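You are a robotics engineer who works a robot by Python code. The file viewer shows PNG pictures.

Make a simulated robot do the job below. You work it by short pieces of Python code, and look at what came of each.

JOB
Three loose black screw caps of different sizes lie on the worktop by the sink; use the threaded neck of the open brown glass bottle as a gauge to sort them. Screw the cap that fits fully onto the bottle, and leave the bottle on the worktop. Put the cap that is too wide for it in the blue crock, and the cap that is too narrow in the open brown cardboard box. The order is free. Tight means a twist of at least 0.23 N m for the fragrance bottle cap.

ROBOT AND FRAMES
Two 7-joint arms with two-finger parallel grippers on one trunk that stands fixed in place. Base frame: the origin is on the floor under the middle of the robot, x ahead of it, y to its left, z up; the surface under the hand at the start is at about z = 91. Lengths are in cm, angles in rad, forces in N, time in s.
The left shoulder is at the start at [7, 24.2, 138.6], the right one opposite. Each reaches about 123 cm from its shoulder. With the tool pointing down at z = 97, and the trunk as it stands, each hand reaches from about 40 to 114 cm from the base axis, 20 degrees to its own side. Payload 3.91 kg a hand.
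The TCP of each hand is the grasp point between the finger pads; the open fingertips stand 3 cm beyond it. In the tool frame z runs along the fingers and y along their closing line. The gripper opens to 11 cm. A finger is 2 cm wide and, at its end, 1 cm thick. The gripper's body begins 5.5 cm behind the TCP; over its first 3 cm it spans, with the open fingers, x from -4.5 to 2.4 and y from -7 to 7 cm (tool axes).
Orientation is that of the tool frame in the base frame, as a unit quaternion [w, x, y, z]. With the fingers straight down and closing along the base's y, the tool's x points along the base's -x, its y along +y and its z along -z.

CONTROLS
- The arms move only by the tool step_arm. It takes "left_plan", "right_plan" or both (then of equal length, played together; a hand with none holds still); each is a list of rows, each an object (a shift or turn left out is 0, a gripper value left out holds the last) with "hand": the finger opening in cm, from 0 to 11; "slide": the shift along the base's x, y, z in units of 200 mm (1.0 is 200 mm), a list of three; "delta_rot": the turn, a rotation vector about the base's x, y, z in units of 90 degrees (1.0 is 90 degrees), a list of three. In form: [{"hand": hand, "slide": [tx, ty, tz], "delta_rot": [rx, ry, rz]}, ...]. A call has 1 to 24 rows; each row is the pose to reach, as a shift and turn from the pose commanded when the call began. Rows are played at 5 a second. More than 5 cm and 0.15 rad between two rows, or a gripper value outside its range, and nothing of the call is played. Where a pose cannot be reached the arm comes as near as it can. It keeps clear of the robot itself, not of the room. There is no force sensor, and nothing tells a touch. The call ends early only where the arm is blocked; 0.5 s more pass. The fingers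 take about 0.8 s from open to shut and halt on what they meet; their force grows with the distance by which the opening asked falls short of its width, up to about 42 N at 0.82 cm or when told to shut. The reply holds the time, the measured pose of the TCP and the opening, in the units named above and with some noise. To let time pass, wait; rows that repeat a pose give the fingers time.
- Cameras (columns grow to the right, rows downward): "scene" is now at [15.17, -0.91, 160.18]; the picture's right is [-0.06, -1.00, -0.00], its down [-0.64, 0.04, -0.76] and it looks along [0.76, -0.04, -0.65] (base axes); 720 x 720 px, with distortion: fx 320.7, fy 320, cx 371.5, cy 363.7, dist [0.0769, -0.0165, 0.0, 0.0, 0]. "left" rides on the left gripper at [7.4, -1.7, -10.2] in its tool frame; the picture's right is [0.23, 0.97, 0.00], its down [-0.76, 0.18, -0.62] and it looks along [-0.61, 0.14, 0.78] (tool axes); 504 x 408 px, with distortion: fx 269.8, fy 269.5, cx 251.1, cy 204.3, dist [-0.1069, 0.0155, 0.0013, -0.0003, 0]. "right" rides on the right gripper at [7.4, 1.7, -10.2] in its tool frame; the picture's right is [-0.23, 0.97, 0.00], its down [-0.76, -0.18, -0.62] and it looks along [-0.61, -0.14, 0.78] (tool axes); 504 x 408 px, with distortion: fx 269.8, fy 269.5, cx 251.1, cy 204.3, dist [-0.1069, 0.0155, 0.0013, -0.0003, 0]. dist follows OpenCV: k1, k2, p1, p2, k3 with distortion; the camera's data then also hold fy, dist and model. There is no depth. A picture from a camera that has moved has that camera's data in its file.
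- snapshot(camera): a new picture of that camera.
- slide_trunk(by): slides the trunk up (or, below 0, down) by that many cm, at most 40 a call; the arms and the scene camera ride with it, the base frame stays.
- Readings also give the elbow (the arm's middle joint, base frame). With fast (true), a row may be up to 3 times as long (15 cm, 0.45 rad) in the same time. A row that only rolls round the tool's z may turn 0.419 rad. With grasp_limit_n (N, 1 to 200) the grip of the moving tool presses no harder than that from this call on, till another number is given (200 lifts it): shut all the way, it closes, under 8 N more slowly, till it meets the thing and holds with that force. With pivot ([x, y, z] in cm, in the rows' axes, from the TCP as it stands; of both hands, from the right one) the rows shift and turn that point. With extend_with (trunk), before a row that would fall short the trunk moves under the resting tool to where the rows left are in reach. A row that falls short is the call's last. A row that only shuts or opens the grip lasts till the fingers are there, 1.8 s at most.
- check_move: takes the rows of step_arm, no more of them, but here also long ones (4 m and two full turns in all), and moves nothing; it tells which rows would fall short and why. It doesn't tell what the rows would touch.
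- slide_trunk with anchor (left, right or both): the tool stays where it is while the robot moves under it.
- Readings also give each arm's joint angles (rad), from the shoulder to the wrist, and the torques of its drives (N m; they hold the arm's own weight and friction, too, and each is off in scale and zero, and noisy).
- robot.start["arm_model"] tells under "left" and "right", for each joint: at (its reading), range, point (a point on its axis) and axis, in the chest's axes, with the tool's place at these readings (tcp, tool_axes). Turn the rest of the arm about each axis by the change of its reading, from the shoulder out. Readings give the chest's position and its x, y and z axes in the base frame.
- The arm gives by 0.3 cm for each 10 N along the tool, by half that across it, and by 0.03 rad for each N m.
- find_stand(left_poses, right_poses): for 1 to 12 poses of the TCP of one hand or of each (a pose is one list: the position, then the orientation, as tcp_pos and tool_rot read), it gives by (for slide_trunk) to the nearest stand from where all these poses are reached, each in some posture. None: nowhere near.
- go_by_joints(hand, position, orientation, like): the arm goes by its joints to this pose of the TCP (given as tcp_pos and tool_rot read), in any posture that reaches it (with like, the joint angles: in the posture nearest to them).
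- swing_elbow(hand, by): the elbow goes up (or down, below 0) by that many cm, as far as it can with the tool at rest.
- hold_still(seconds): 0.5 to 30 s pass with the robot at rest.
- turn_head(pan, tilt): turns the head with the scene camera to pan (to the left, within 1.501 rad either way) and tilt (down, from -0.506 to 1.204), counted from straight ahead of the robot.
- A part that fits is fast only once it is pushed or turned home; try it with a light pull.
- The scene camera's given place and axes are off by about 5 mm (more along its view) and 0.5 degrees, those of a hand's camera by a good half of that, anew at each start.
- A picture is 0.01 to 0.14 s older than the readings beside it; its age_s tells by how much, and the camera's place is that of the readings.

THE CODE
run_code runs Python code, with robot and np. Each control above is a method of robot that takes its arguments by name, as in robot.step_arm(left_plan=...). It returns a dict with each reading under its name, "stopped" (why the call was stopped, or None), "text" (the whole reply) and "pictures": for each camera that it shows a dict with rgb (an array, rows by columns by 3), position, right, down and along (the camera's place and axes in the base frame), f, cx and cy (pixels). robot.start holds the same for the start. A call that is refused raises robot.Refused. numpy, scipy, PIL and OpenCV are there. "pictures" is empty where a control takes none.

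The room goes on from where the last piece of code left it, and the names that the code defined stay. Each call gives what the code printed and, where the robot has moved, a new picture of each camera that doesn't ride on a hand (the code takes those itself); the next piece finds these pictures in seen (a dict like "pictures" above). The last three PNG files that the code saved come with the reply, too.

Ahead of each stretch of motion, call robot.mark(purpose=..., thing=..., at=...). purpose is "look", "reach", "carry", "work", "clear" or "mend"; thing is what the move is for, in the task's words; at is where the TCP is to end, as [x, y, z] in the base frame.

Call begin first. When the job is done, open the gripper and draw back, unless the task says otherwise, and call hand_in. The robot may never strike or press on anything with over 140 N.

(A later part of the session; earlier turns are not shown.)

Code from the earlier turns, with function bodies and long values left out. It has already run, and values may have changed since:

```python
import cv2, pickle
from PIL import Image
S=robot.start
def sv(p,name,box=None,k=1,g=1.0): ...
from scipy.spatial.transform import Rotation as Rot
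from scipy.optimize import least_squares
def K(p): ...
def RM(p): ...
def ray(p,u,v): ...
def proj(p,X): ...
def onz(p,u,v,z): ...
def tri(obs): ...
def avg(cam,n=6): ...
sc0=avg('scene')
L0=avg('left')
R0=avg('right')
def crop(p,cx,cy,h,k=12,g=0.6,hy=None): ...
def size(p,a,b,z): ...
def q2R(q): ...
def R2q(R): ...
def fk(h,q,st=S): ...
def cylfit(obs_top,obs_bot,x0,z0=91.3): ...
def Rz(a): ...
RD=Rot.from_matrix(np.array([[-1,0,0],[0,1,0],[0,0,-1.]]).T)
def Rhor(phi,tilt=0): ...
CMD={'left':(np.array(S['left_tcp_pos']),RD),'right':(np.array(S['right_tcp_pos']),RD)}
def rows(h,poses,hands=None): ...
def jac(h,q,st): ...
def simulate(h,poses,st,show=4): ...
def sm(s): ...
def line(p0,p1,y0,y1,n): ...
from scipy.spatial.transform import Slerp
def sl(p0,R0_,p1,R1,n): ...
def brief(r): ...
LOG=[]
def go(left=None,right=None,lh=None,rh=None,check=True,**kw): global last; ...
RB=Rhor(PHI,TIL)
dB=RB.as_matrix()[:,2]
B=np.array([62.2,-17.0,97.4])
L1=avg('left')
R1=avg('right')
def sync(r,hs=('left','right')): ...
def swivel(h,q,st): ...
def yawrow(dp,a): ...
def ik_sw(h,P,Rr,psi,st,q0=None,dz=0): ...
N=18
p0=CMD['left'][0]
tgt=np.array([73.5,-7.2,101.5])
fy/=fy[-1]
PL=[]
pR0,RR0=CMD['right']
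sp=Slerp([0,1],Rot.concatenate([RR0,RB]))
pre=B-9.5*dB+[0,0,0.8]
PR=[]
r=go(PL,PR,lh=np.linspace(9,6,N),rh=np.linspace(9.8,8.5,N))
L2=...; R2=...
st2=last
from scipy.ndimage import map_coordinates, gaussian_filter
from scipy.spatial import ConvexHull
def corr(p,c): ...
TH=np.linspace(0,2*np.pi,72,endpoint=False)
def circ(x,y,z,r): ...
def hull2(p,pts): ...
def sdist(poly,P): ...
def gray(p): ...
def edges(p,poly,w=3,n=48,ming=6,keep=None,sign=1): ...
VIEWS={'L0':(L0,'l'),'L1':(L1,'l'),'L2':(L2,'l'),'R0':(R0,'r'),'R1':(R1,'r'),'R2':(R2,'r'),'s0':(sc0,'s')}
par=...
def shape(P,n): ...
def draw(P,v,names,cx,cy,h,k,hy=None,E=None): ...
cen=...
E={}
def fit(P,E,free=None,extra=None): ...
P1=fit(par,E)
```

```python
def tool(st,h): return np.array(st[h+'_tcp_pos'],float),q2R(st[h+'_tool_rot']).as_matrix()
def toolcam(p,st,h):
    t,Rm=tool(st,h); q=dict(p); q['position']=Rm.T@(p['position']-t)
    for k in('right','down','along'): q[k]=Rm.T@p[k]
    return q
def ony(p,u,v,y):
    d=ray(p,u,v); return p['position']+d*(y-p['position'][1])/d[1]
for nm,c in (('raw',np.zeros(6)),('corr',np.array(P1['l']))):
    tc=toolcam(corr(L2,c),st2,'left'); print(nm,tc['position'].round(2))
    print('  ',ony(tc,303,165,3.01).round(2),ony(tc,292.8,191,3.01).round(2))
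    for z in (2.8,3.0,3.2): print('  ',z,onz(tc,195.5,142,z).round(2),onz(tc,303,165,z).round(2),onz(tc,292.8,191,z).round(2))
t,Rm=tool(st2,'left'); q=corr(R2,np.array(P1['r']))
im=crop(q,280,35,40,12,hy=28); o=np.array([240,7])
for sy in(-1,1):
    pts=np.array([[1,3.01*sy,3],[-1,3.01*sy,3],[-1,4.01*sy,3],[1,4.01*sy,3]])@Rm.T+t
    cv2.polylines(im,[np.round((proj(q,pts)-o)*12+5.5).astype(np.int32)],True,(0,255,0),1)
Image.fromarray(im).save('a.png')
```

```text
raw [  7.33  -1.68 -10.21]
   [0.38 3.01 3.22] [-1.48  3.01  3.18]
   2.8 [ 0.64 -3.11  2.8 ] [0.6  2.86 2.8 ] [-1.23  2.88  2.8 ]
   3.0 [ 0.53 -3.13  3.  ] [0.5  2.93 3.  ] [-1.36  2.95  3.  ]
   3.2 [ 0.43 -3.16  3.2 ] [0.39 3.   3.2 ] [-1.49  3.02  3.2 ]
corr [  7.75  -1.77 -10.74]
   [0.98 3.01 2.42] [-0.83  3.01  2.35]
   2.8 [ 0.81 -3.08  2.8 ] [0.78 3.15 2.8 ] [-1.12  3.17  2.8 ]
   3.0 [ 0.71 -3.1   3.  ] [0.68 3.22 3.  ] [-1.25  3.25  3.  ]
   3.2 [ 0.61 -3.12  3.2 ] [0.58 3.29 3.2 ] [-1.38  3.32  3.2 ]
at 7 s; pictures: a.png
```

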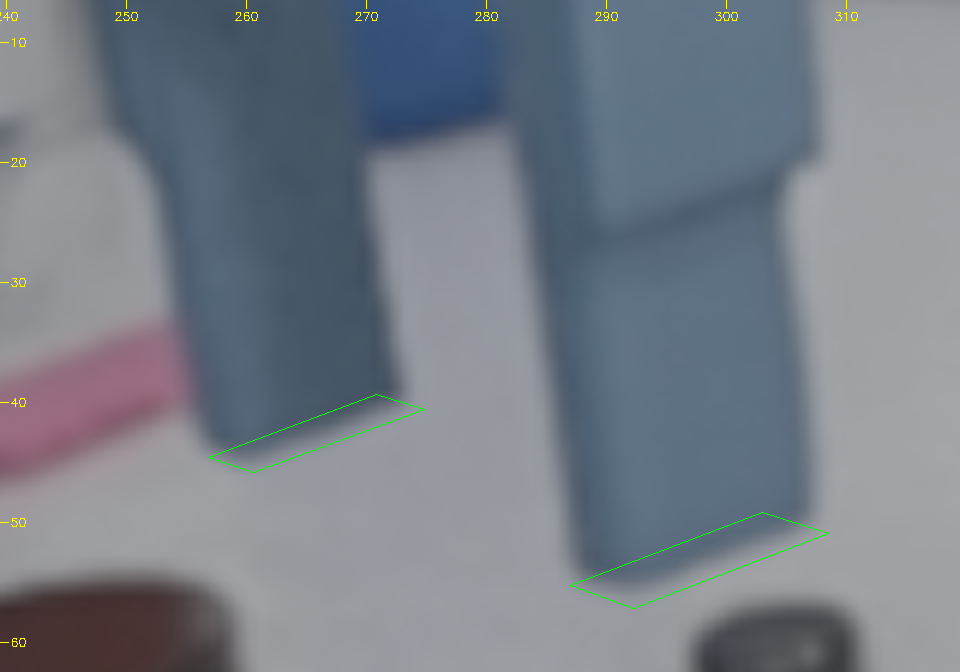

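```python
def rebase(r,h,pos=True):
    CMD[h]=(np.array(r[h+'_tcp_pos'],float),CMD[h][1])
rebase(last,'left');rebase(last,'right')
def ease(n): 
    s=np.arange(1,n+1)/n; return 0.5*s+0.5*(1-(1-s)**2)
def seg(h,p1,R1=None,n=6):
    p0,R0_=CMD[h]; R1=R0_ if R1 is None else R1; sp=Slerp([0,1],Rot.concatenate([R0_,R1]))
    return [(p0+(np.array(p1,float)-p0)*s,sp(min(s,1))) for s in ease(n)]
YAW=2.97
B=np.array([62.26,-16.80,97.3])
robot.mark(purpose='reach',thing='middle black screw cap (left hand) and brown glass bottle (right hand)',at=[73.4,-7.05,94.25])
r=go(seg('left',[73.40,-7.05,94.25],n=7),seg('right',B,n=7),lh=np.linspace(5.7,5,7),rh=[8.5]*5+[8,7.5])
st3=r
L3=avg('left');R3=avg('right')
VIEWS['L3']=(L3,'l');VIEWS['R3']=(R3,'r')
Image.fromarray(draw(P1,'L3',['mid'],250,180,90,6,hy=70)).save('b.png')
Image.fromarray(draw(P1,'R3',['mid','neck','body'],252,150,170,3,hy=150)).save('c.png')
```

```text
t 9.1 stopped None
left [73.38, -7.04, 94.18] err [-0.02  0.01 -0.07] [ 0.004  0.004 -0.001] w 5.03 
   q [1.709, 0.195, -2.236, 1.639, -1.459, 0.929, 1.19] tq [55.37, 0.07, 18.79, -2.43, 0.46, -0.73, -0.23] elb [60.42, 31.86, 143.45]
right [62.37, -16.61, 97.4] err [0.11 0.19 0.1 ] [0.003 0.003 0.009] w 7.43 
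   q [0.298, 1.019, -0.89, 2.098, 2.368, -0.058, 1.604] tq [12.12, 25.29, 12.48, 11.49, -0.11, 0.03, -0.2] elb [18.84, -68.8, 109.9]
chest [1.24, -0.46, 138.5]
at 9 s; pictures: scene, b.png, c.png
```

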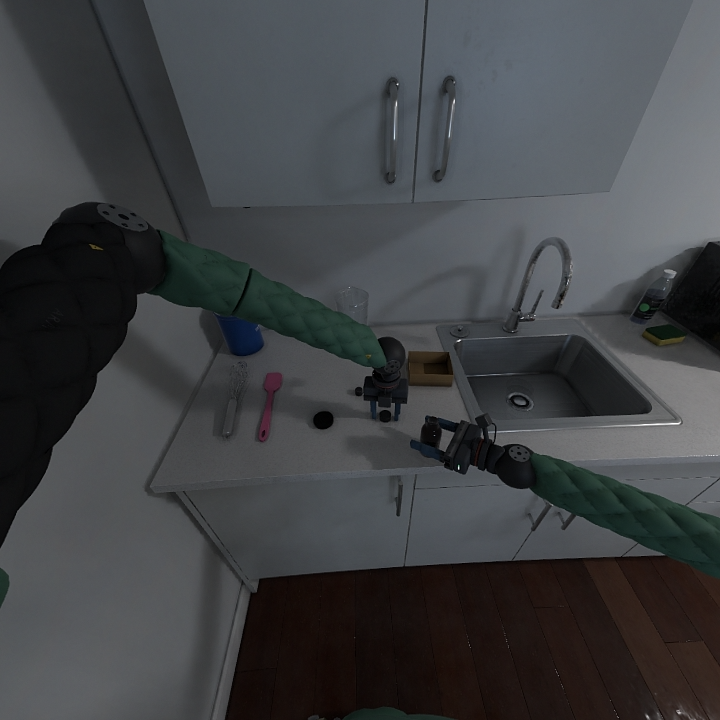

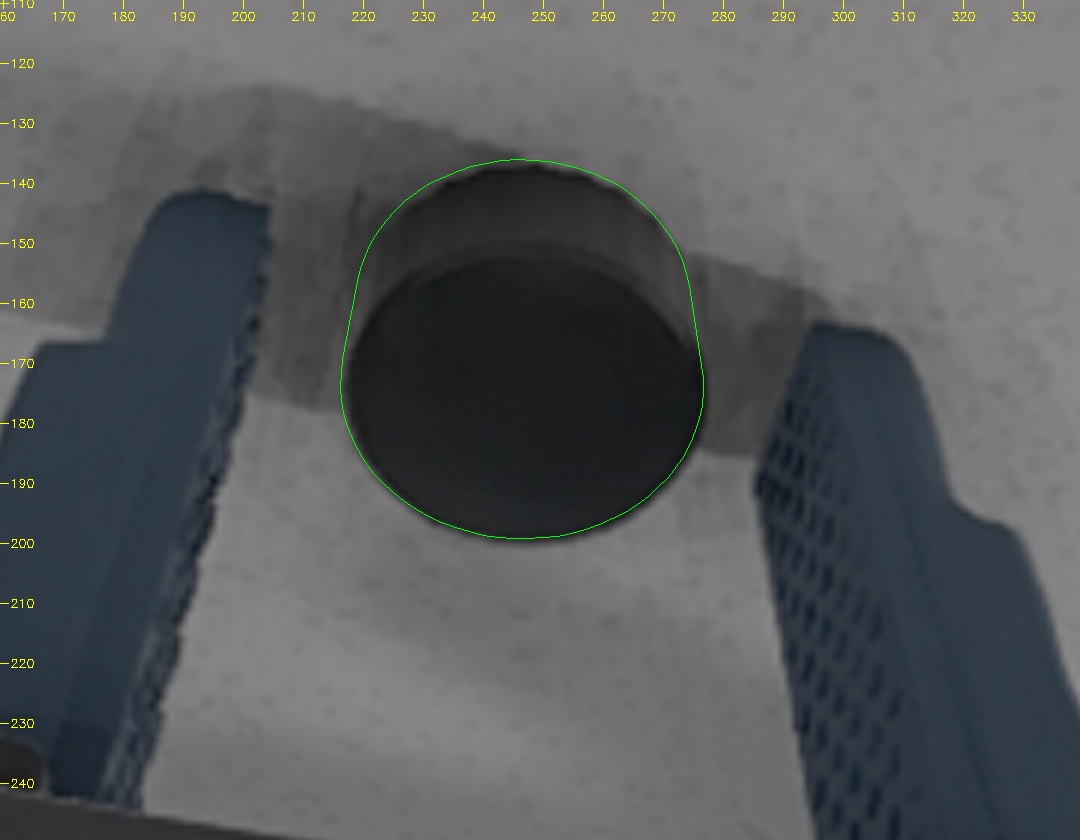

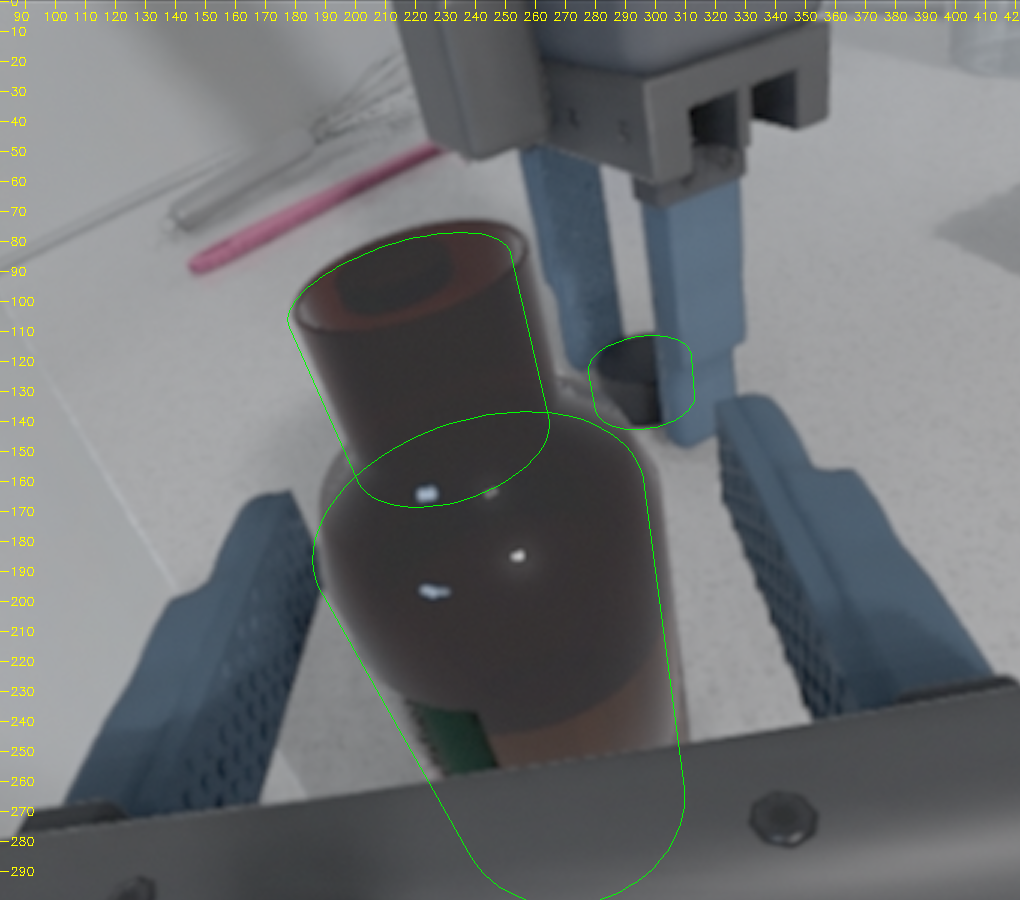

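```python
Image.fromarray(crop(R3,225,112,60,10,g=0.7,hy=50)).save('a.png')
Image.fromarray(crop(R3,255,205,85,7,g=0.7,hy=70)).save('b.png')
```

```text
at 9 s; pictures: a.png, b.png
```

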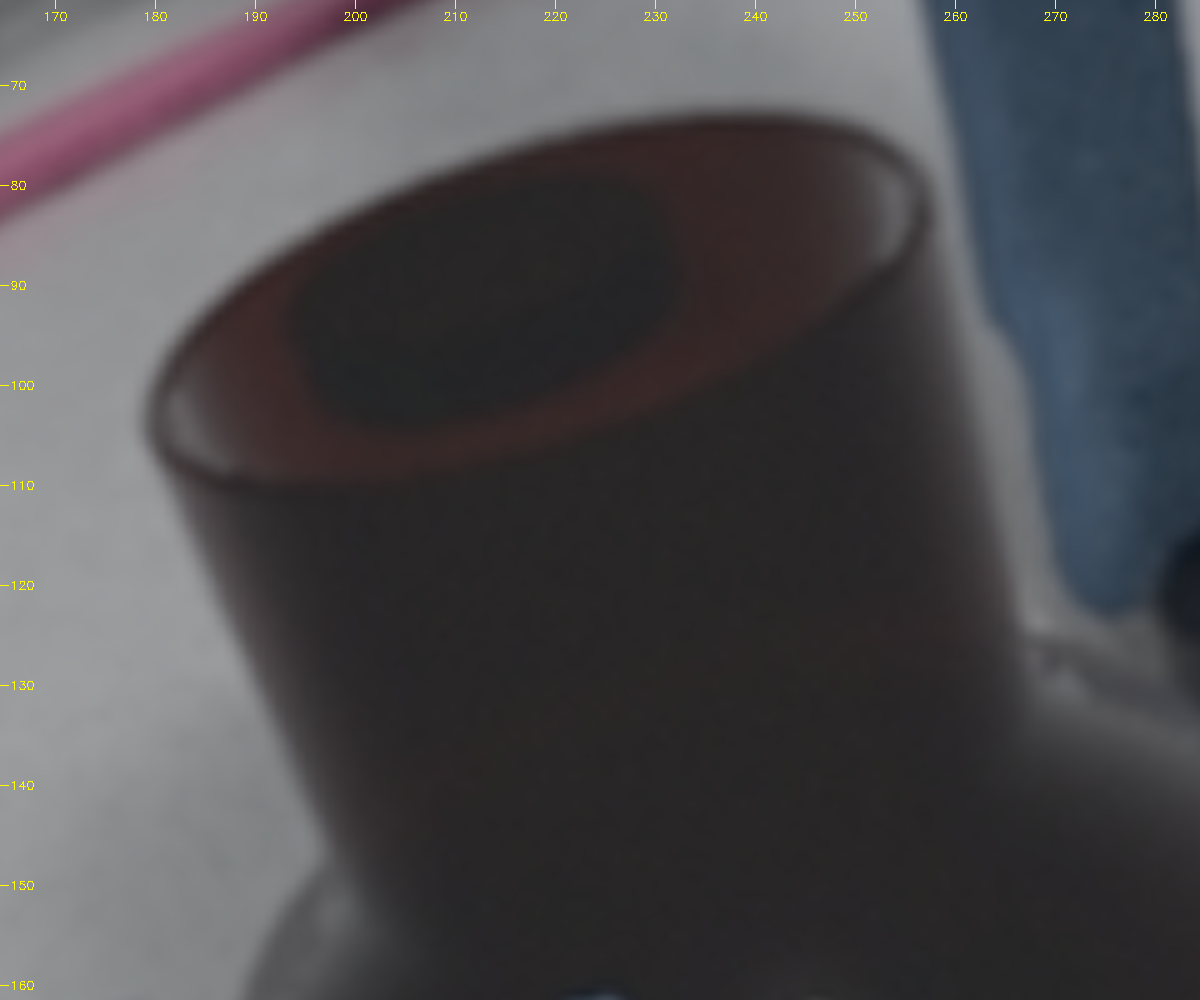

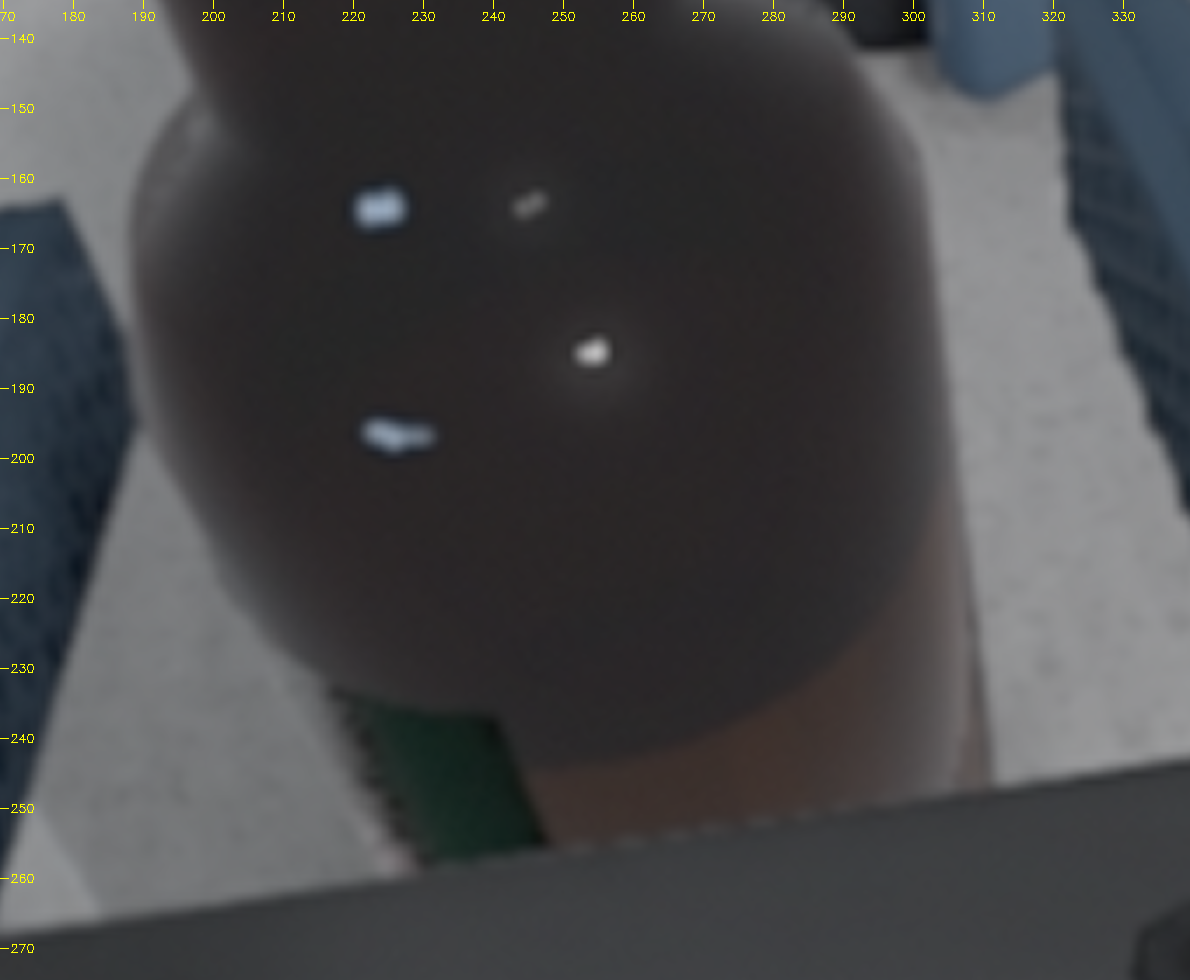

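```python
_shape=shape
def shape(P,n):
    if n=='rim':
        x,y,r,h,rn,H=P['bot']; return circ(x,y,P['z0'][0]+H,rn)
    return _shape(P,n)
E[('R3','rim')]=np.array([(178.6,103),(181,96.5),(190,87.6),(200,82),(210,77.7),(220,74.4),(230,72.7),(240,72.2),(250,73.7),(255.5,77),(258,82),(256,87.5),(240,97.3),(220,106),(200,110.6),(190,111.3),(182,108.8)])
E[('R3','neck')]=np.array([(184,116),(190,130),(196.5,145),(261.5,100),(266,120)])
E[('R3','body')]=np.array([(193,203),(201,219),(302.8,170),(306,200),(309,225),(311.3,245)])
E[('R2','neck')]=np.array([(219.7,67),(224,62),(232,58.3),(242,55.3),(251,54.3),(257,55.3),(259.5,58),(261.7,70),(264.3,81),(225.2,86)])
q=corr(L3,np.array(P1['l'])); E[('L3','mid')]=edges(L3,hull2(q,shape(P1,'mid')),w=2.5,keep=lambda P:P[1]>170 or P[1]<143)
P2=fit(P1,E)
t,Rm=tool(st3,'right'); x,y=P2['bot'][:2]; print('bottle in right tool',Rm.T@(np.array([x,y,t[2]])-t))
t,Rm=tool(st3,'left'); x,y=P2['mid'][:2]; print('cap bottom in left tool',Rm.T@(np.array([x,y,P2['z0'][0]])-t))
Image.fromarray(draw(P2,'R3',['mid','rim','neck','body'],252,160,100,5,hy=100,E=E)).save('c.png')
tc=toolcam(corr(R3,np.array(P2['r'])),st3,'right')
for z in (2.8,3): print(onz(tc,178.5,163,z).round(2),onz(tc,189.5,195,z).round(2),onz(tc,320.5,133,z).round(2),onz(tc,322,165,z).round(2))
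```

```text
z0 [91.145] +- [0.062]
mid [73.38  -7.024  1.632  1.503] +- [0.034 0.027 0.012 0.053]
big [73.476  9.935  2.713  1.102] +- [0.04  0.042 0.015 0.051]
small [83.354 -0.107  1.121  1.569] +- [0.043 0.039 0.016 0.055]
bot [ 62.279 -16.678   2.402   7.991   1.343  11.139] +- [0.062 0.045 0.023 0.2   0.014 0.056]
l [-0.023 -0.061 -0.683  0.003 -0.009 -0.007] +- [0.058 0.087 0.089 0.002 0.002 0.003]
r [-0.097  0.292  0.734 -0.014 -0.004  0.001] +- [0.064 0.063 0.145 0.002 0.001 0.002]
s [-0.654  0.04   0.374  0.     0.001 -0.013] +- [0.408 0.266 0.294 0.003 0.004 0.004]
{('L0', 'mid'): 0.35, ('L0', 'big'): 0.24, ('L0', 'small'): 0.22, ('L1', 'mid'): 0.43, ('L1', 'big'): 0.22, ('L1', 'small'): 0.18, ('L2', 'mid'): 0.73, ('L2', 'big'): 0.26, ('R0', 'mid'): 0.38, ('R0', 'big'): 0.32, ('R1', 'mid'): 0.49, ('R1', 'big'): 0.45, ('R1', 'small'): 0.34, ('R2', 'small'): 0.28, ('s0', 'mid'): 0.23, ('s0', 'big'): 0.13, ('s0', 'small'): 0.16, ('R2', 'neck'): 0.65, ('R2', 'body'): 0.73, ('R0', 'neck'): 0.67, ('R0', 'body'): 0.42, ('s0', 'neck'): 0.2, ('s0', 'body'): 0.33, ('R3', 'rim'): 0.69, ('R3', 'neck'): 0.44, ('R3', 'body'): 0.53, ('L3', 'mid'): 0.47}
bottle in right tool [-0.01494712 -0.03636827 -0.10605364]
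cap bottom in left tool [ 0.01024771 -0.00514433  3.03536781]
[ 0.86 -3.8   2.8 ] [-1.28 -3.98  2.8 ] [0.85 3.78 2.8 ] [-1.02  3.71  2.8 ]
[ 0.77 -3.88  3.  ] [-1.4  -4.06  3.  ] [0.76 3.81 3.  ] [-1.14  3.74  3.  ]
at 9 s; pictures: c.png
```

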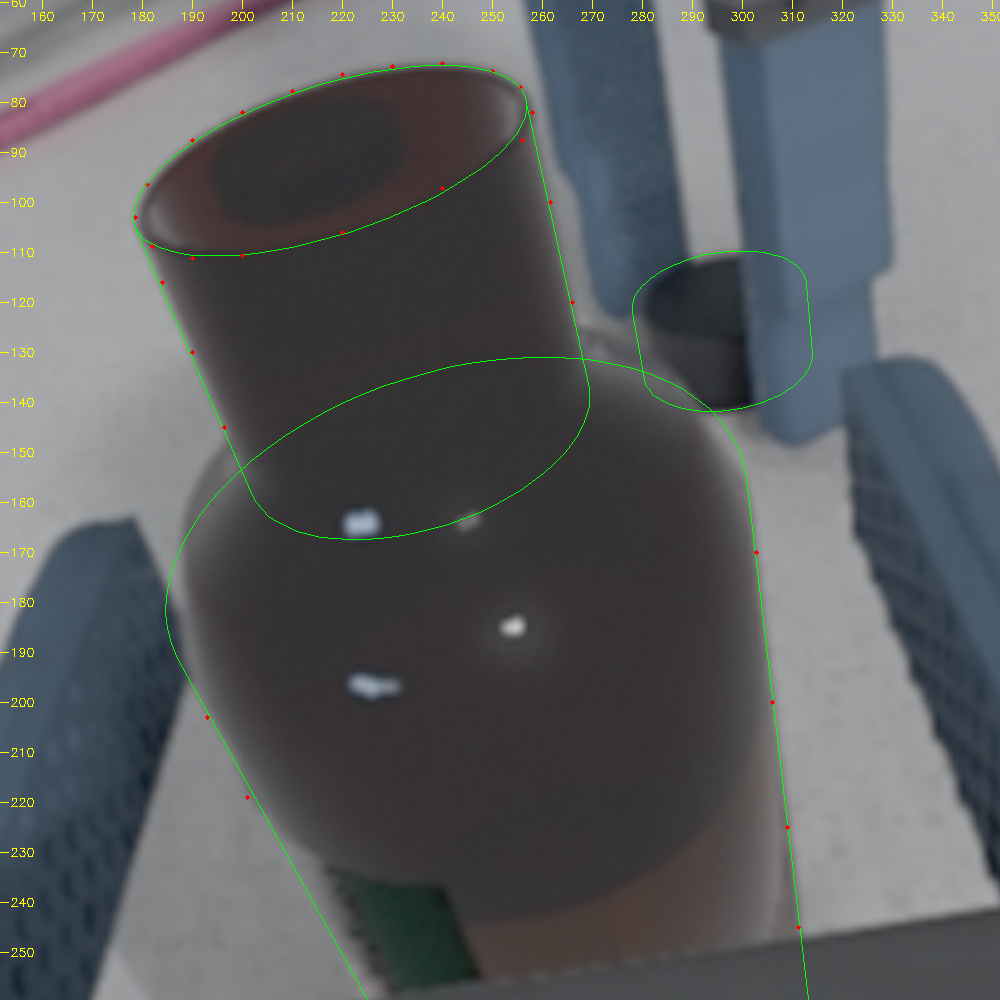

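```python
robot.mark(purpose='reach',thing='middle black screw cap (left hand) and brown glass bottle (right hand)',at=[73.4,-7.05,94.2])
r=go([CMD['left']],[CMD['right']],lh=[0],rh=[0],check=False,grasp_limit_n=22)
print(r['text'])
st4=r
L4=avg('left');R4=avg('right')
VIEWS['L4']=(L4,'l');VIEWS['R4']=(R4,'r')
Image.fromarray(draw(P2,'L4',['mid'],250,180,90,6,hy=70)).save('b.png')
Image.fromarray(draw(P2,'R4',['mid','rim','neck','body'],252,160,100,5,hy=100)).save('c.png')
```

```text
t 10.8 stopped None
left [73.4, -7.0, 94.16] err [ 0.    0.05 -0.09] [ 0.004  0.002 -0.003] w 3.19 
   q [1.709, 0.194, -2.238, 1.641, -1.463, 0.929, 1.192] tq [55.37, 0.49, 17.86, -2.3, 0.35, -0.46, 0.03] elb [60.51, 31.85, 143.5]
right [62.37, -16.62, 97.39] err [0.11 0.18 0.09] [-0.001  0.001  0.004] w 4.71 
   q [0.304, 1.021, -0.895, 2.1, 2.367, -0.054, 1.606] tq [12.47, 24.24, 14.32, 12.11, -0.16, 0.01, -0.31] elb [18.46, -68.8, 109.91]
chest [1.24, -0.45, 138.49]
t: 10.8
left_tcp_pos: [73.4, -7.0, 94.16]
left_tool_rot: [-0.002, 0.996, -0.087, -0.001]
left_grip_width: 3.19
left_joint angles: [1.709, 0.194, -2.238, 1.641, -1.463, 0.929, 1.192]
left_joint torques: [55.37, 0.49, 17.86, -2.3, 0.35, -0.46, 0.03]
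left_elbow: [60.51, 31.85, 143.5]
right_tcp_pos: [62.37, -16.62, 97.39]
right_tool_rot: [-0.304, 0.669, 0.35, 0.581]
right_grip_width: 4.71
right_joint angles: [0.304, 1.021, -0.895, 2.1, 2.367, -0.054, 1.606]
right_joint torques: [12.47, 24.24, 14.32, 12.11, -0.16, 0.01, -0.31]
right_elbow: [18.46, -68.8, 109.91]
left joints allow a turn about the tool's z of: [4.189, -1.92]
right joints allow a turn about the tool's z of: [1.745, -5.236]
trunk travel left (down, up): [-83.0, 11.0]
chest position: [1.24, -0.45, 138.49]
chest axes: [[1.0, 0.0, -0.0087], [0.0, 1.0, 0.0032], [0.0087, -0.0032, 1.0]]
head pan, tilt: [-0.059, 0.693]
at 11 s; pictures: scene, b.png, c.png
```

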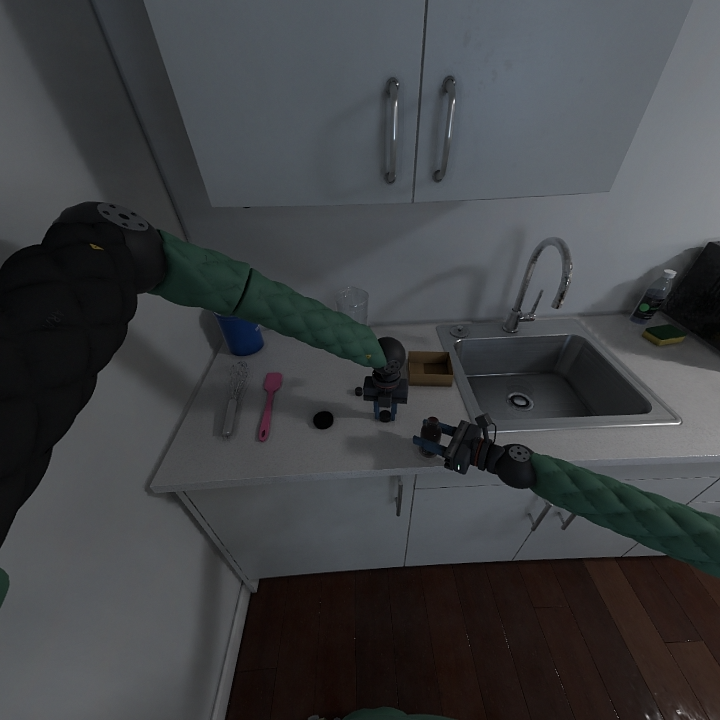

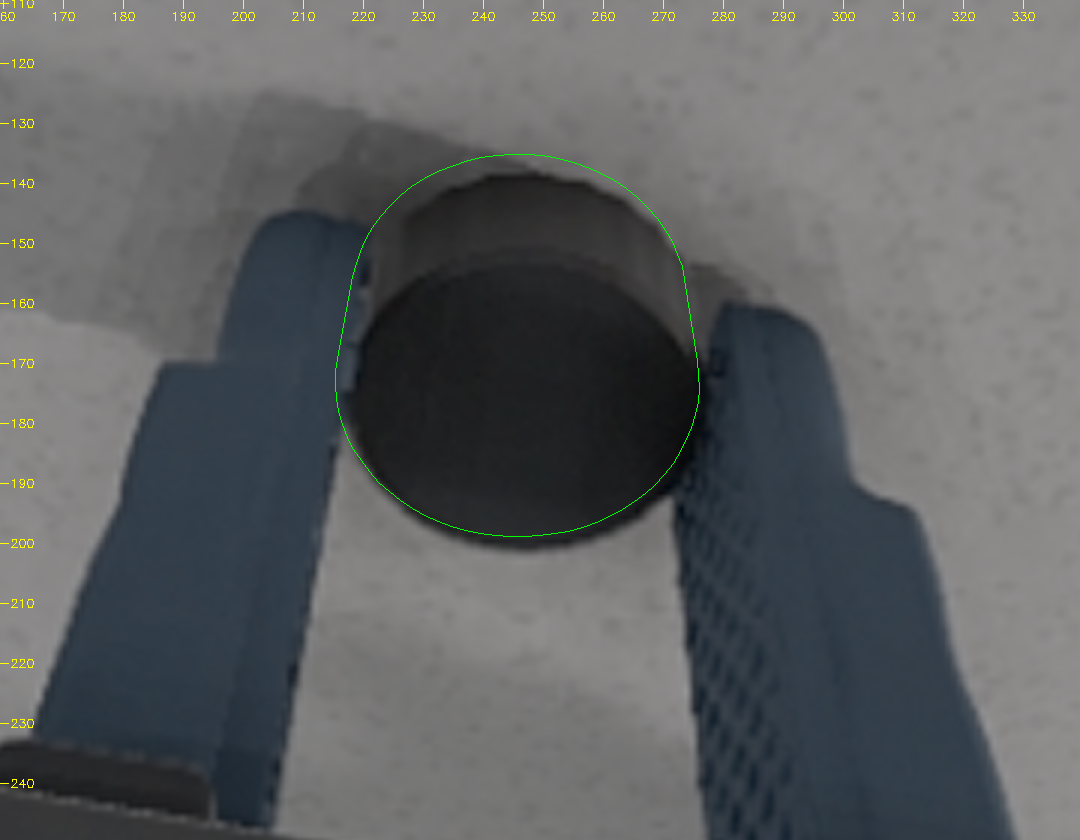

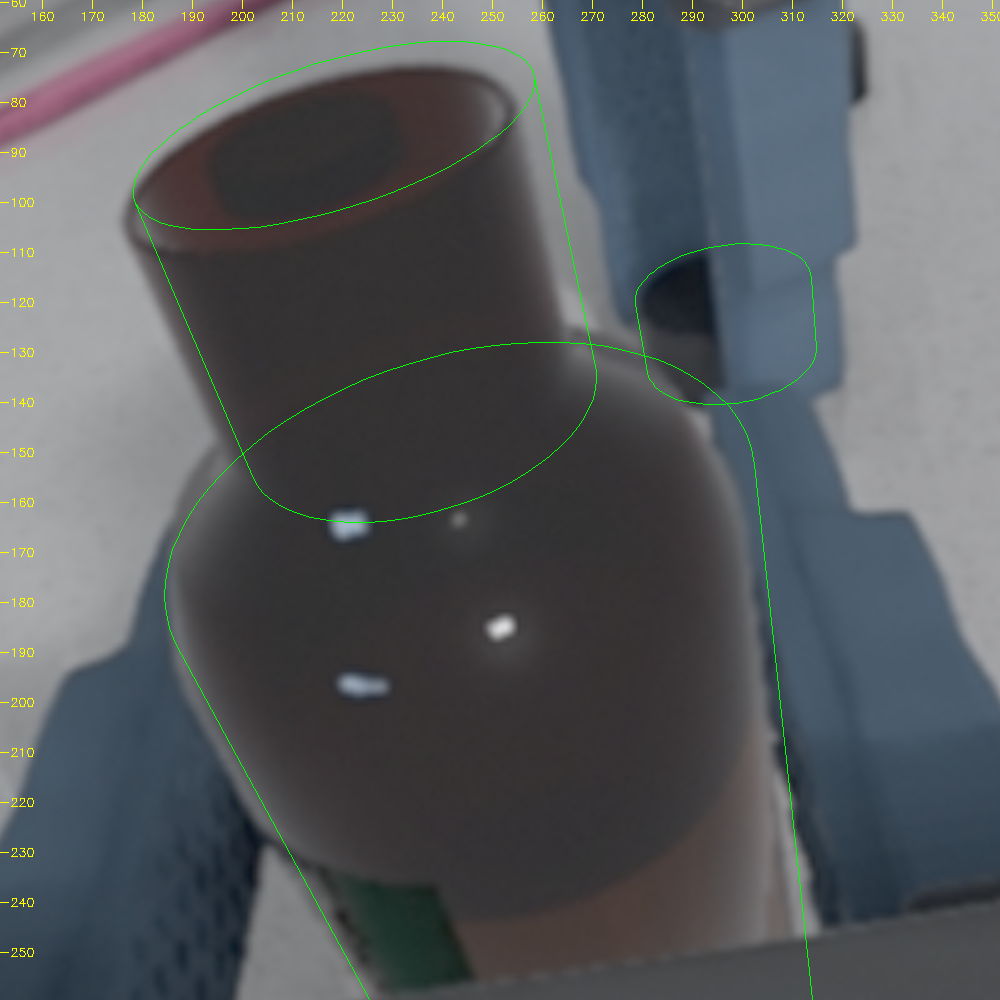

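```python
def bez(pts,ss):
    pts=np.array(pts,float);out=[]
    for s in ss:
        q=pts.copy()
        while len(q)>1: q=q[:-1]*(1-s)+q[1:]*s
        out.append(q[0])
    return out
N=13; p0=CMD['left'][0]; tgt=np.array([62.30,-16.72,106.2])
ss=np.arange(1,N+1)/N; ss=0.5*ss+0.5*sm(ss)
pp=bez([p0,p0+[0,0,11],[68,-11.7,111],tgt+[0,0,3],tgt],ss)
print(np.round(pp,1))
YAW=4.25
PL=[(p,Rz(2.97+(YAW-2.97)*min(1,(i+0.3)/10.5))*RD) for i,p in enumerate(pp)]
robot.mark(purpose='carry',thing='middle black screw cap, to the bottle neck',at=[62.3,-16.7,105.0])
r=go(PL)
print(r['text'])
st5=r
L5=avg('left');R5=avg('right')
VIEWS['L5']=(L5,'l');VIEWS['R5']=(R5,'r')
Image.fromarray(draw(P2,'L5',['rim','neck'],250,160,90,6,hy=70)).save('b.png')
Image.fromarray(draw(P2,'R5',['rim','neck'],215,80,100,5,hy=80)).save('c.png')
```

```text
[[ 73.3  -7.1  96.2]
 [ 73.   -7.4  98.7]
 [ 72.4  -7.9 101.2]
 [ 71.5  -8.7 103.6]
 [ 70.2  -9.8 105.7]
 [ 68.7 -11.1 107.2]
 [ 67.1 -12.5 108.2]
 [ 65.6 -13.8 108.6]
 [ 64.3 -15.  108.5]
 [ 63.3 -15.8 108. ]
 [ 62.7 -16.4 107.4]
 [ 62.4 -16.7 106.7]
 [ 62.3 -16.7 106.2]]
t 13.8 stopped None
left [62.33, -16.67, 106.16] err [ 0.03  0.05 -0.04] [ 0.005  0.008 -0.003] w 3.19 
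   q [1.941, 0.042, -2.21, 1.84, -1.307, 0.901, 2.688] tq [50.9, 3.88, 18.03, -3.69, 0.34, -0.61, -0.26] elb [58.12, 23.42, 156.03]
right [62.42, -16.62, 97.39] err [0.16 0.18 0.09] [-0.001  0.002  0.005] w 4.71 
   q [0.307, 1.021, -0.901, 2.098, 2.367, -0.054, 1.607] tq [12.94, 24.32, 13.69, 12.67, -0.16, -0.08, -0.31] elb [18.29, -68.79, 110.08]
chest [1.12, -0.53, 138.43]
t: 13.8
left_tcp_pos: [62.33, -16.67, 106.16]
left_tool_rot: [-0.004, 0.851, 0.525, -0.002]
left_grip_width: 3.19
left_joint angles: [1.941, 0.042, -2.21, 1.84, -1.307, 0.901, 2.688]
left_joint torques: [50.9, 3.88, 18.03, -3.69, 0.34, -0.61, -0.26]
left_elbow: [58.12, 23.42, 156.03]
right_tcp_pos: [62.42, -16.62, 97.39]
right_tool_rot: [-0.304, 0.669, 0.35, 0.58]
right_grip_width: 4.71
right_joint angles: [0.307, 1.021, -0.901, 2.098, 2.367, -0.054, 1.607]
right_joint torques: [12.94, 24.32, 13.69, 12.67, -0.16, -0.08, -0.31]
right_elbow: [18.29, -68.79, 110.08]
left joints allow a turn about the tool's z of: [5.585, -0.349]
trunk travel left (down, up): [-83.0, 11.0]
chest position: [1.12, -0.53, 138.43]
chest axes: [[1.0, 0.0, -0.0086], [0.0, 1.0, 0.0039], [0.0086, -0.0039, 1.0]]
head pan, tilt: [-0.059, 0.693]
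at 14 s; pictures: scene, b.png, c.png
```

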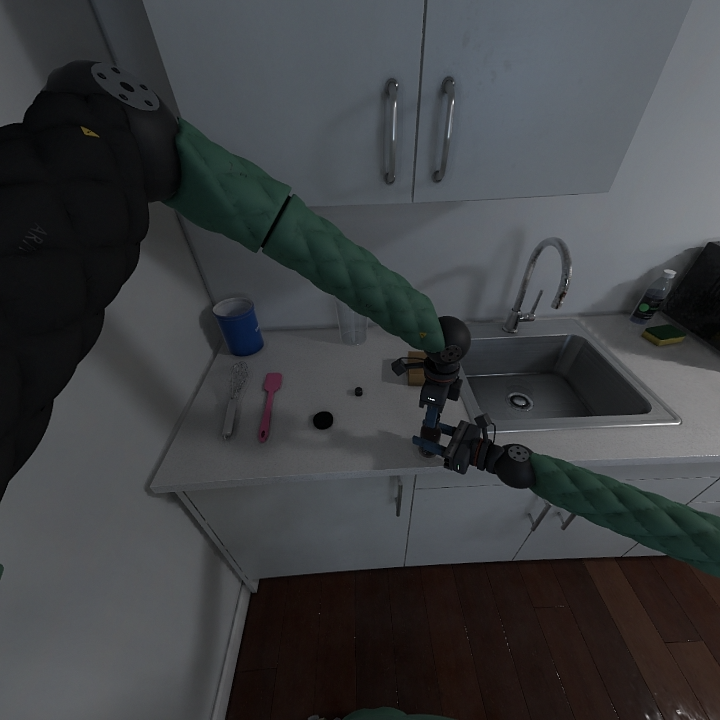

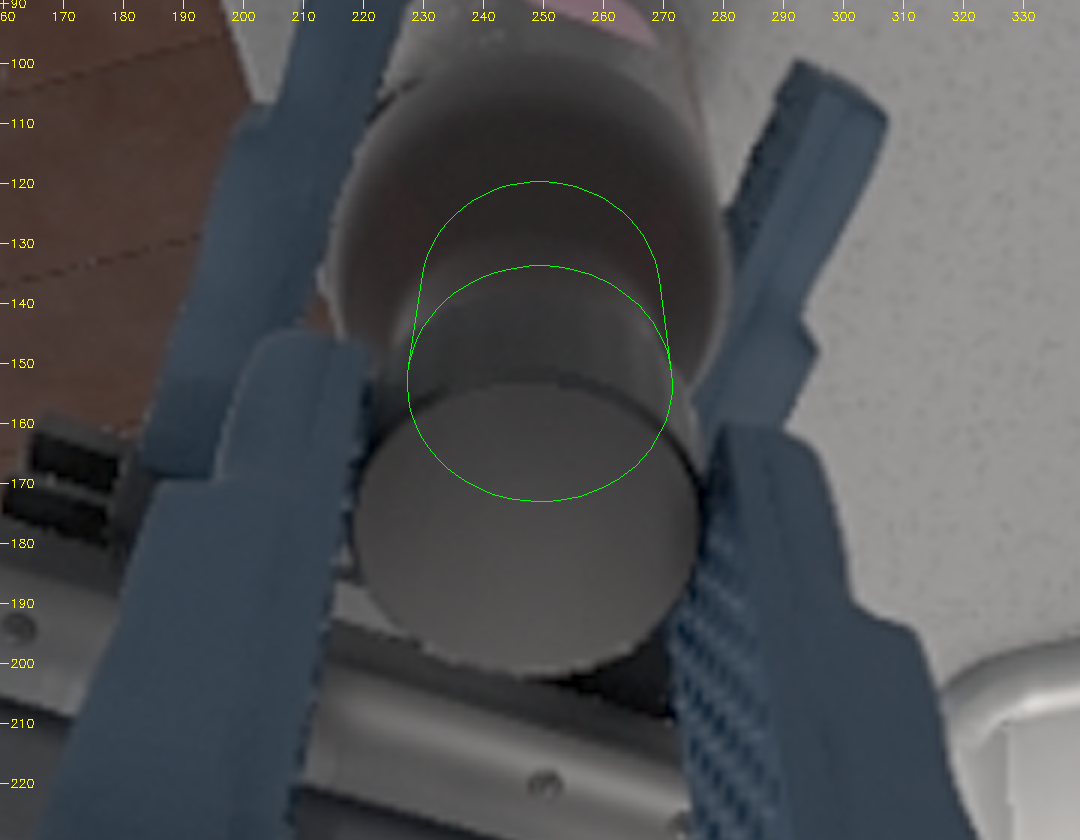

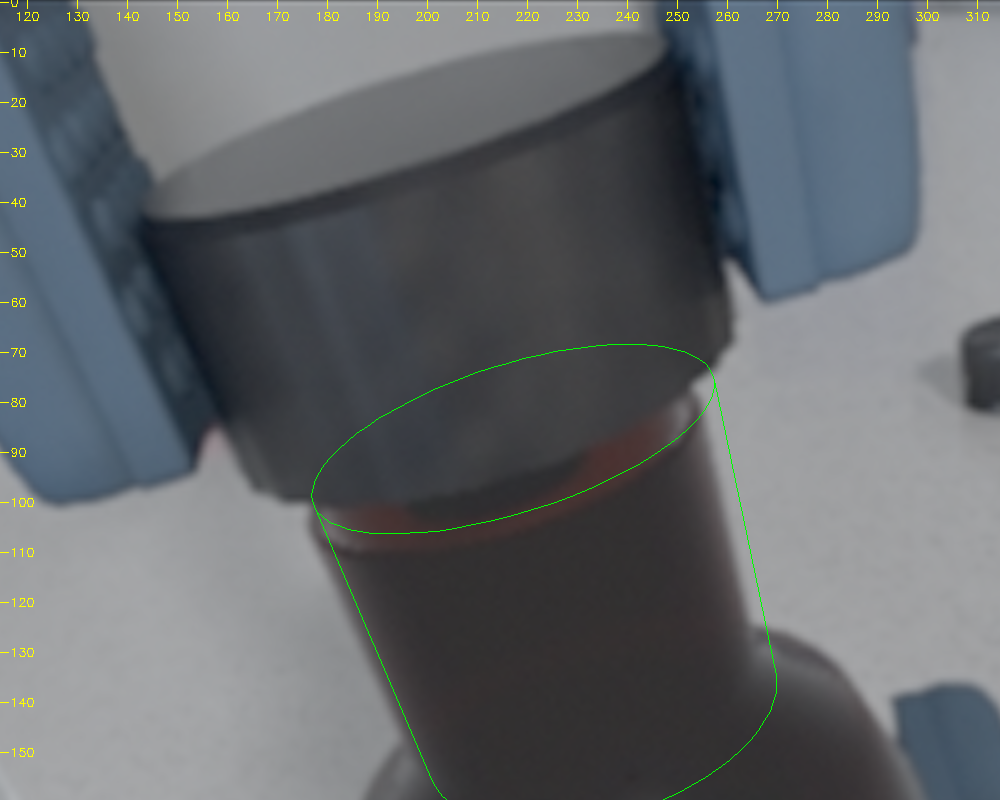

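```python
Image.fromarray(crop(R5,203,62,70,9,g=0.6,hy=60)).save('a.png')
Image.fromarray(crop(L5,248,140,48,9,g=0.5,hy=68)).save('b.png')
qR=corr(R5,np.array(P2['r'])); qL=corr(L5,np.array(P2['l']))
capR=np.array([(143,43),(152,64),(160,84),(165,96),(256,33),(259,50),(261.5,65)])
captop=np.array([(144,41),(152,33),(170,23.5),(190,16),(210,10.3),(230,6.5),(243,6),(248.5,8.5),(240,15.8),(220,25),(200,32.3),(180,38.6),(160,43),(150,43.5)])
capbot=np.array([(170,99.7),(180,100.7),(200,99.8),(220,94),(240,84),(252,77),(259,71)])
rimR=E[('R3','rim')]+[-2.2,0]
def f1(x): return np.r_[sdist(hull2(qR,circ(x[0],x[1],x[2]+x[3],1.6)),captop),sdist(hull2(qR,np.r_[circ(x[0],x[1],x[2],1.63),circ(x[0],x[1],x[2]+x[3]-.08,1.63)]),np.r_[capR,capbot])]
s=least_squares(f1,[62.3,-16.7,103.1,1.5]);print('cap R',s.x.round(2),s.fun.round(1))
for rn in (1.31,1.34,1.37):
    s=least_squares(lambda x:sdist(hull2(qR,circ(x[0],x[1],x[2],rn)),rimR),[62.3,-16.7,102.3]);print('rim R',rn,s.x.round(2),np.std(s.fun).round(2))
```

```text
cap R [ 62.34 -16.44 102.53   1.62] [-1.3  0.2  0.9  1.   0.8  0.5 -0.1 -0.6  0.   0.4  0.6  0.8  0.6 -0.3
  0.4 -0.9 -0.   0.4  0.7  0.2 -0.2  0.6 -0.   1.   0.5 -1.1 -0.7 -0.3]
rim R 1.31 [ 62.11 -16.85 102.25] 0.55
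rim R 1.34 [ 62.19 -16.67 102.18] 0.55
rim R 1.37 [ 62.27 -16.49 102.11] 0.55
at 14 s; pictures: a.png, b.png
```

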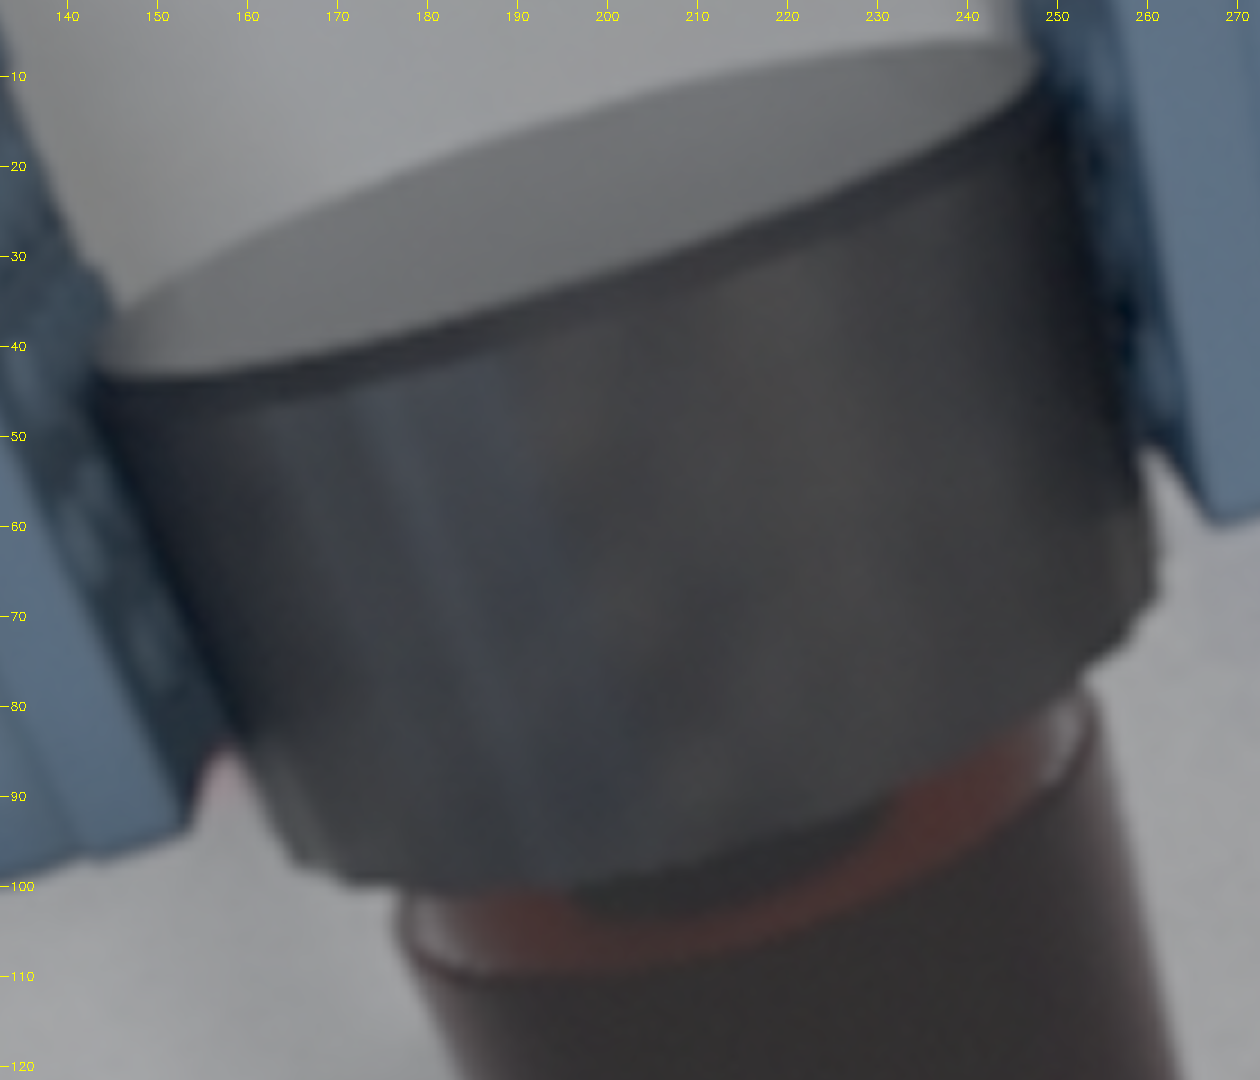

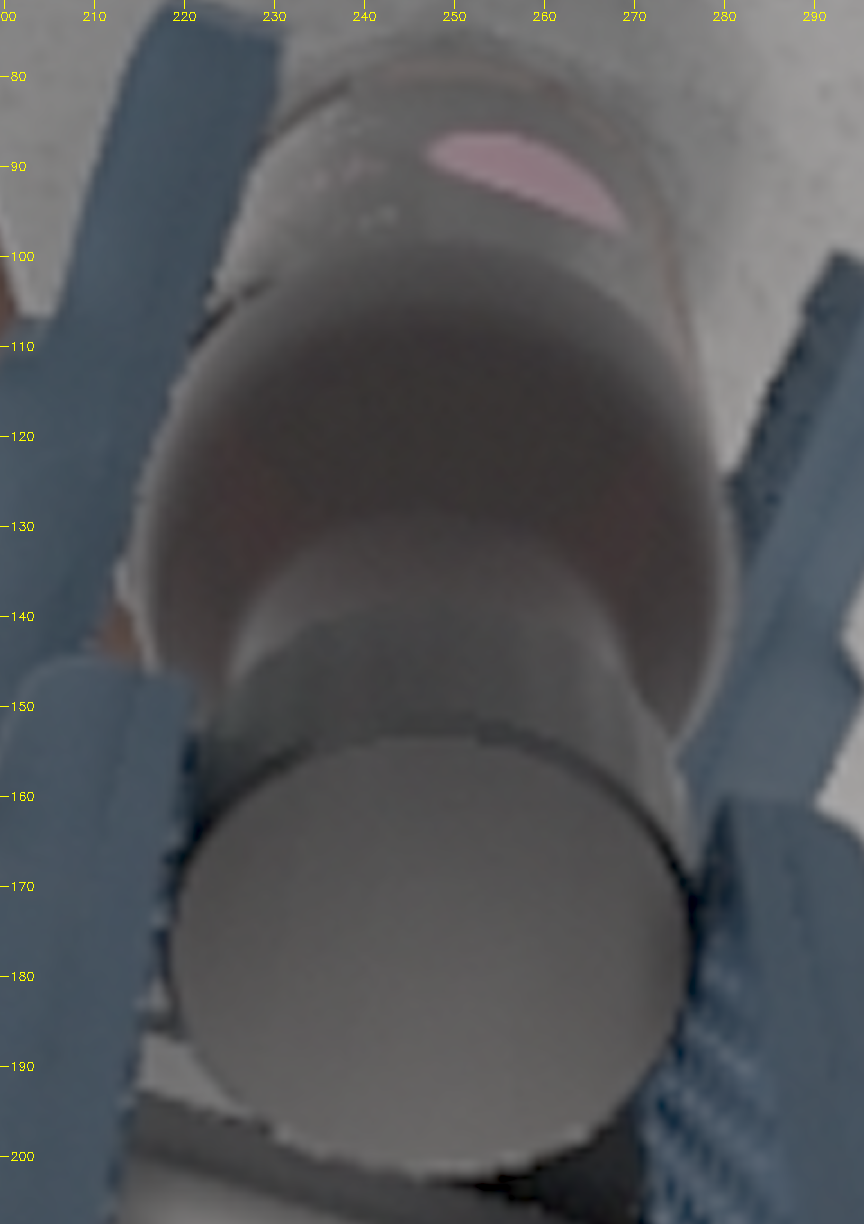

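```python
ps=[robot.snapshot(camera='right') for i in range(3)]
print([p['pictures']['right']['position'] for p in ps], ps[0].keys())
st1=LOG[0]
ST={'L0':S,'L1':st1,'L2':st2,'L3':st3,'L4':st4,'L5':st5,'R0':S,'R1':st1,'R2':st2,'R3':st3,'R4':st4,'R5':st5}
for v,st in ST.items():
    tc=toolcam(VIEWS[v][0],st,'left' if v[0]=='L' else 'right'); print(v,tc['position'].round(2),tc['along'].round(4),tc['right'].round(4))
a=np.hstack([crop(L0,145,145,25,10),crop(L0,340,188,25,10)]); b=np.hstack([crop(R0,152,183,25,10),crop(R0,360,143,25,10)])
Image.fromarray(np.vstack([a,b])).save('a.png')
a=np.hstack([crop(R2,172,178,25,10),crop(R2,335,146,25,10)]); b=np.hstack([crop(L5,225,85,25,10),crop(L5,292,112,25,10)])
Image.fromarray(np.vstack([a,b])).save('b.png')
```

```text
[array([ 58.67, -25.1 , 106.07]), array([ 58.67, -25.1 , 106.07]), array([ 58.67, -25.1 , 106.07])] dict_keys(['stopped', 'text', 'taken', 'pictures'])
L0 [  7.58  -1.88 -10.23] [-0.6083  0.1403  0.7813] [0.2266 0.974  0.0016]
L1 [  7.47  -1.96 -10.18] [-0.607   0.1414  0.782 ] [ 2.263e-01  9.741e-01 -5.000e-04]
L2 [  7.33  -1.68 -10.21] [-0.6076  0.1425  0.7814] [ 0.2281  0.9737 -0.    ]
L3 [  7.32  -1.61 -10.29] [-0.6079  0.1415  0.7813] [2.272e-01 9.739e-01 4.000e-04]
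L4 [  7.22  -1.48 -10.3 ] [-0.6072  0.1416  0.782 ] [0.2288 0.9735 0.0014]
L5 [  7.16  -1.74 -10.26] [-0.6079  0.1423  0.7811] [2.292e-01 9.734e-01 9.000e-04]
R0 [  7.22   1.66 -10.33] [-0.6058 -0.1427  0.7827] [-0.2274  0.9738  0.0014]
R1 [  7.31   1.78 -10.33] [-0.6055 -0.1421  0.783 ] [-2.272e-01  9.738e-01  9.000e-04]
R2 [  7.52   1.65 -10.03] [-0.6068 -0.1425  0.7819] [-2.289e-01  9.735e-01 -3.000e-04]
R3 [  7.48   1.76 -10.32] [-0.6072 -0.1396  0.7822] [-0.2281  0.9736 -0.0034]
R4 [  7.32   1.76 -10.24] [-0.6062 -0.1448  0.7821] [-0.2272  0.9739  0.0042]
R5 [  7.31   1.74 -10.24] [-0.6054 -0.1437  0.7829] [-0.2263  0.9741  0.0037]
at 14 s; pictures: a.png, b.png
```

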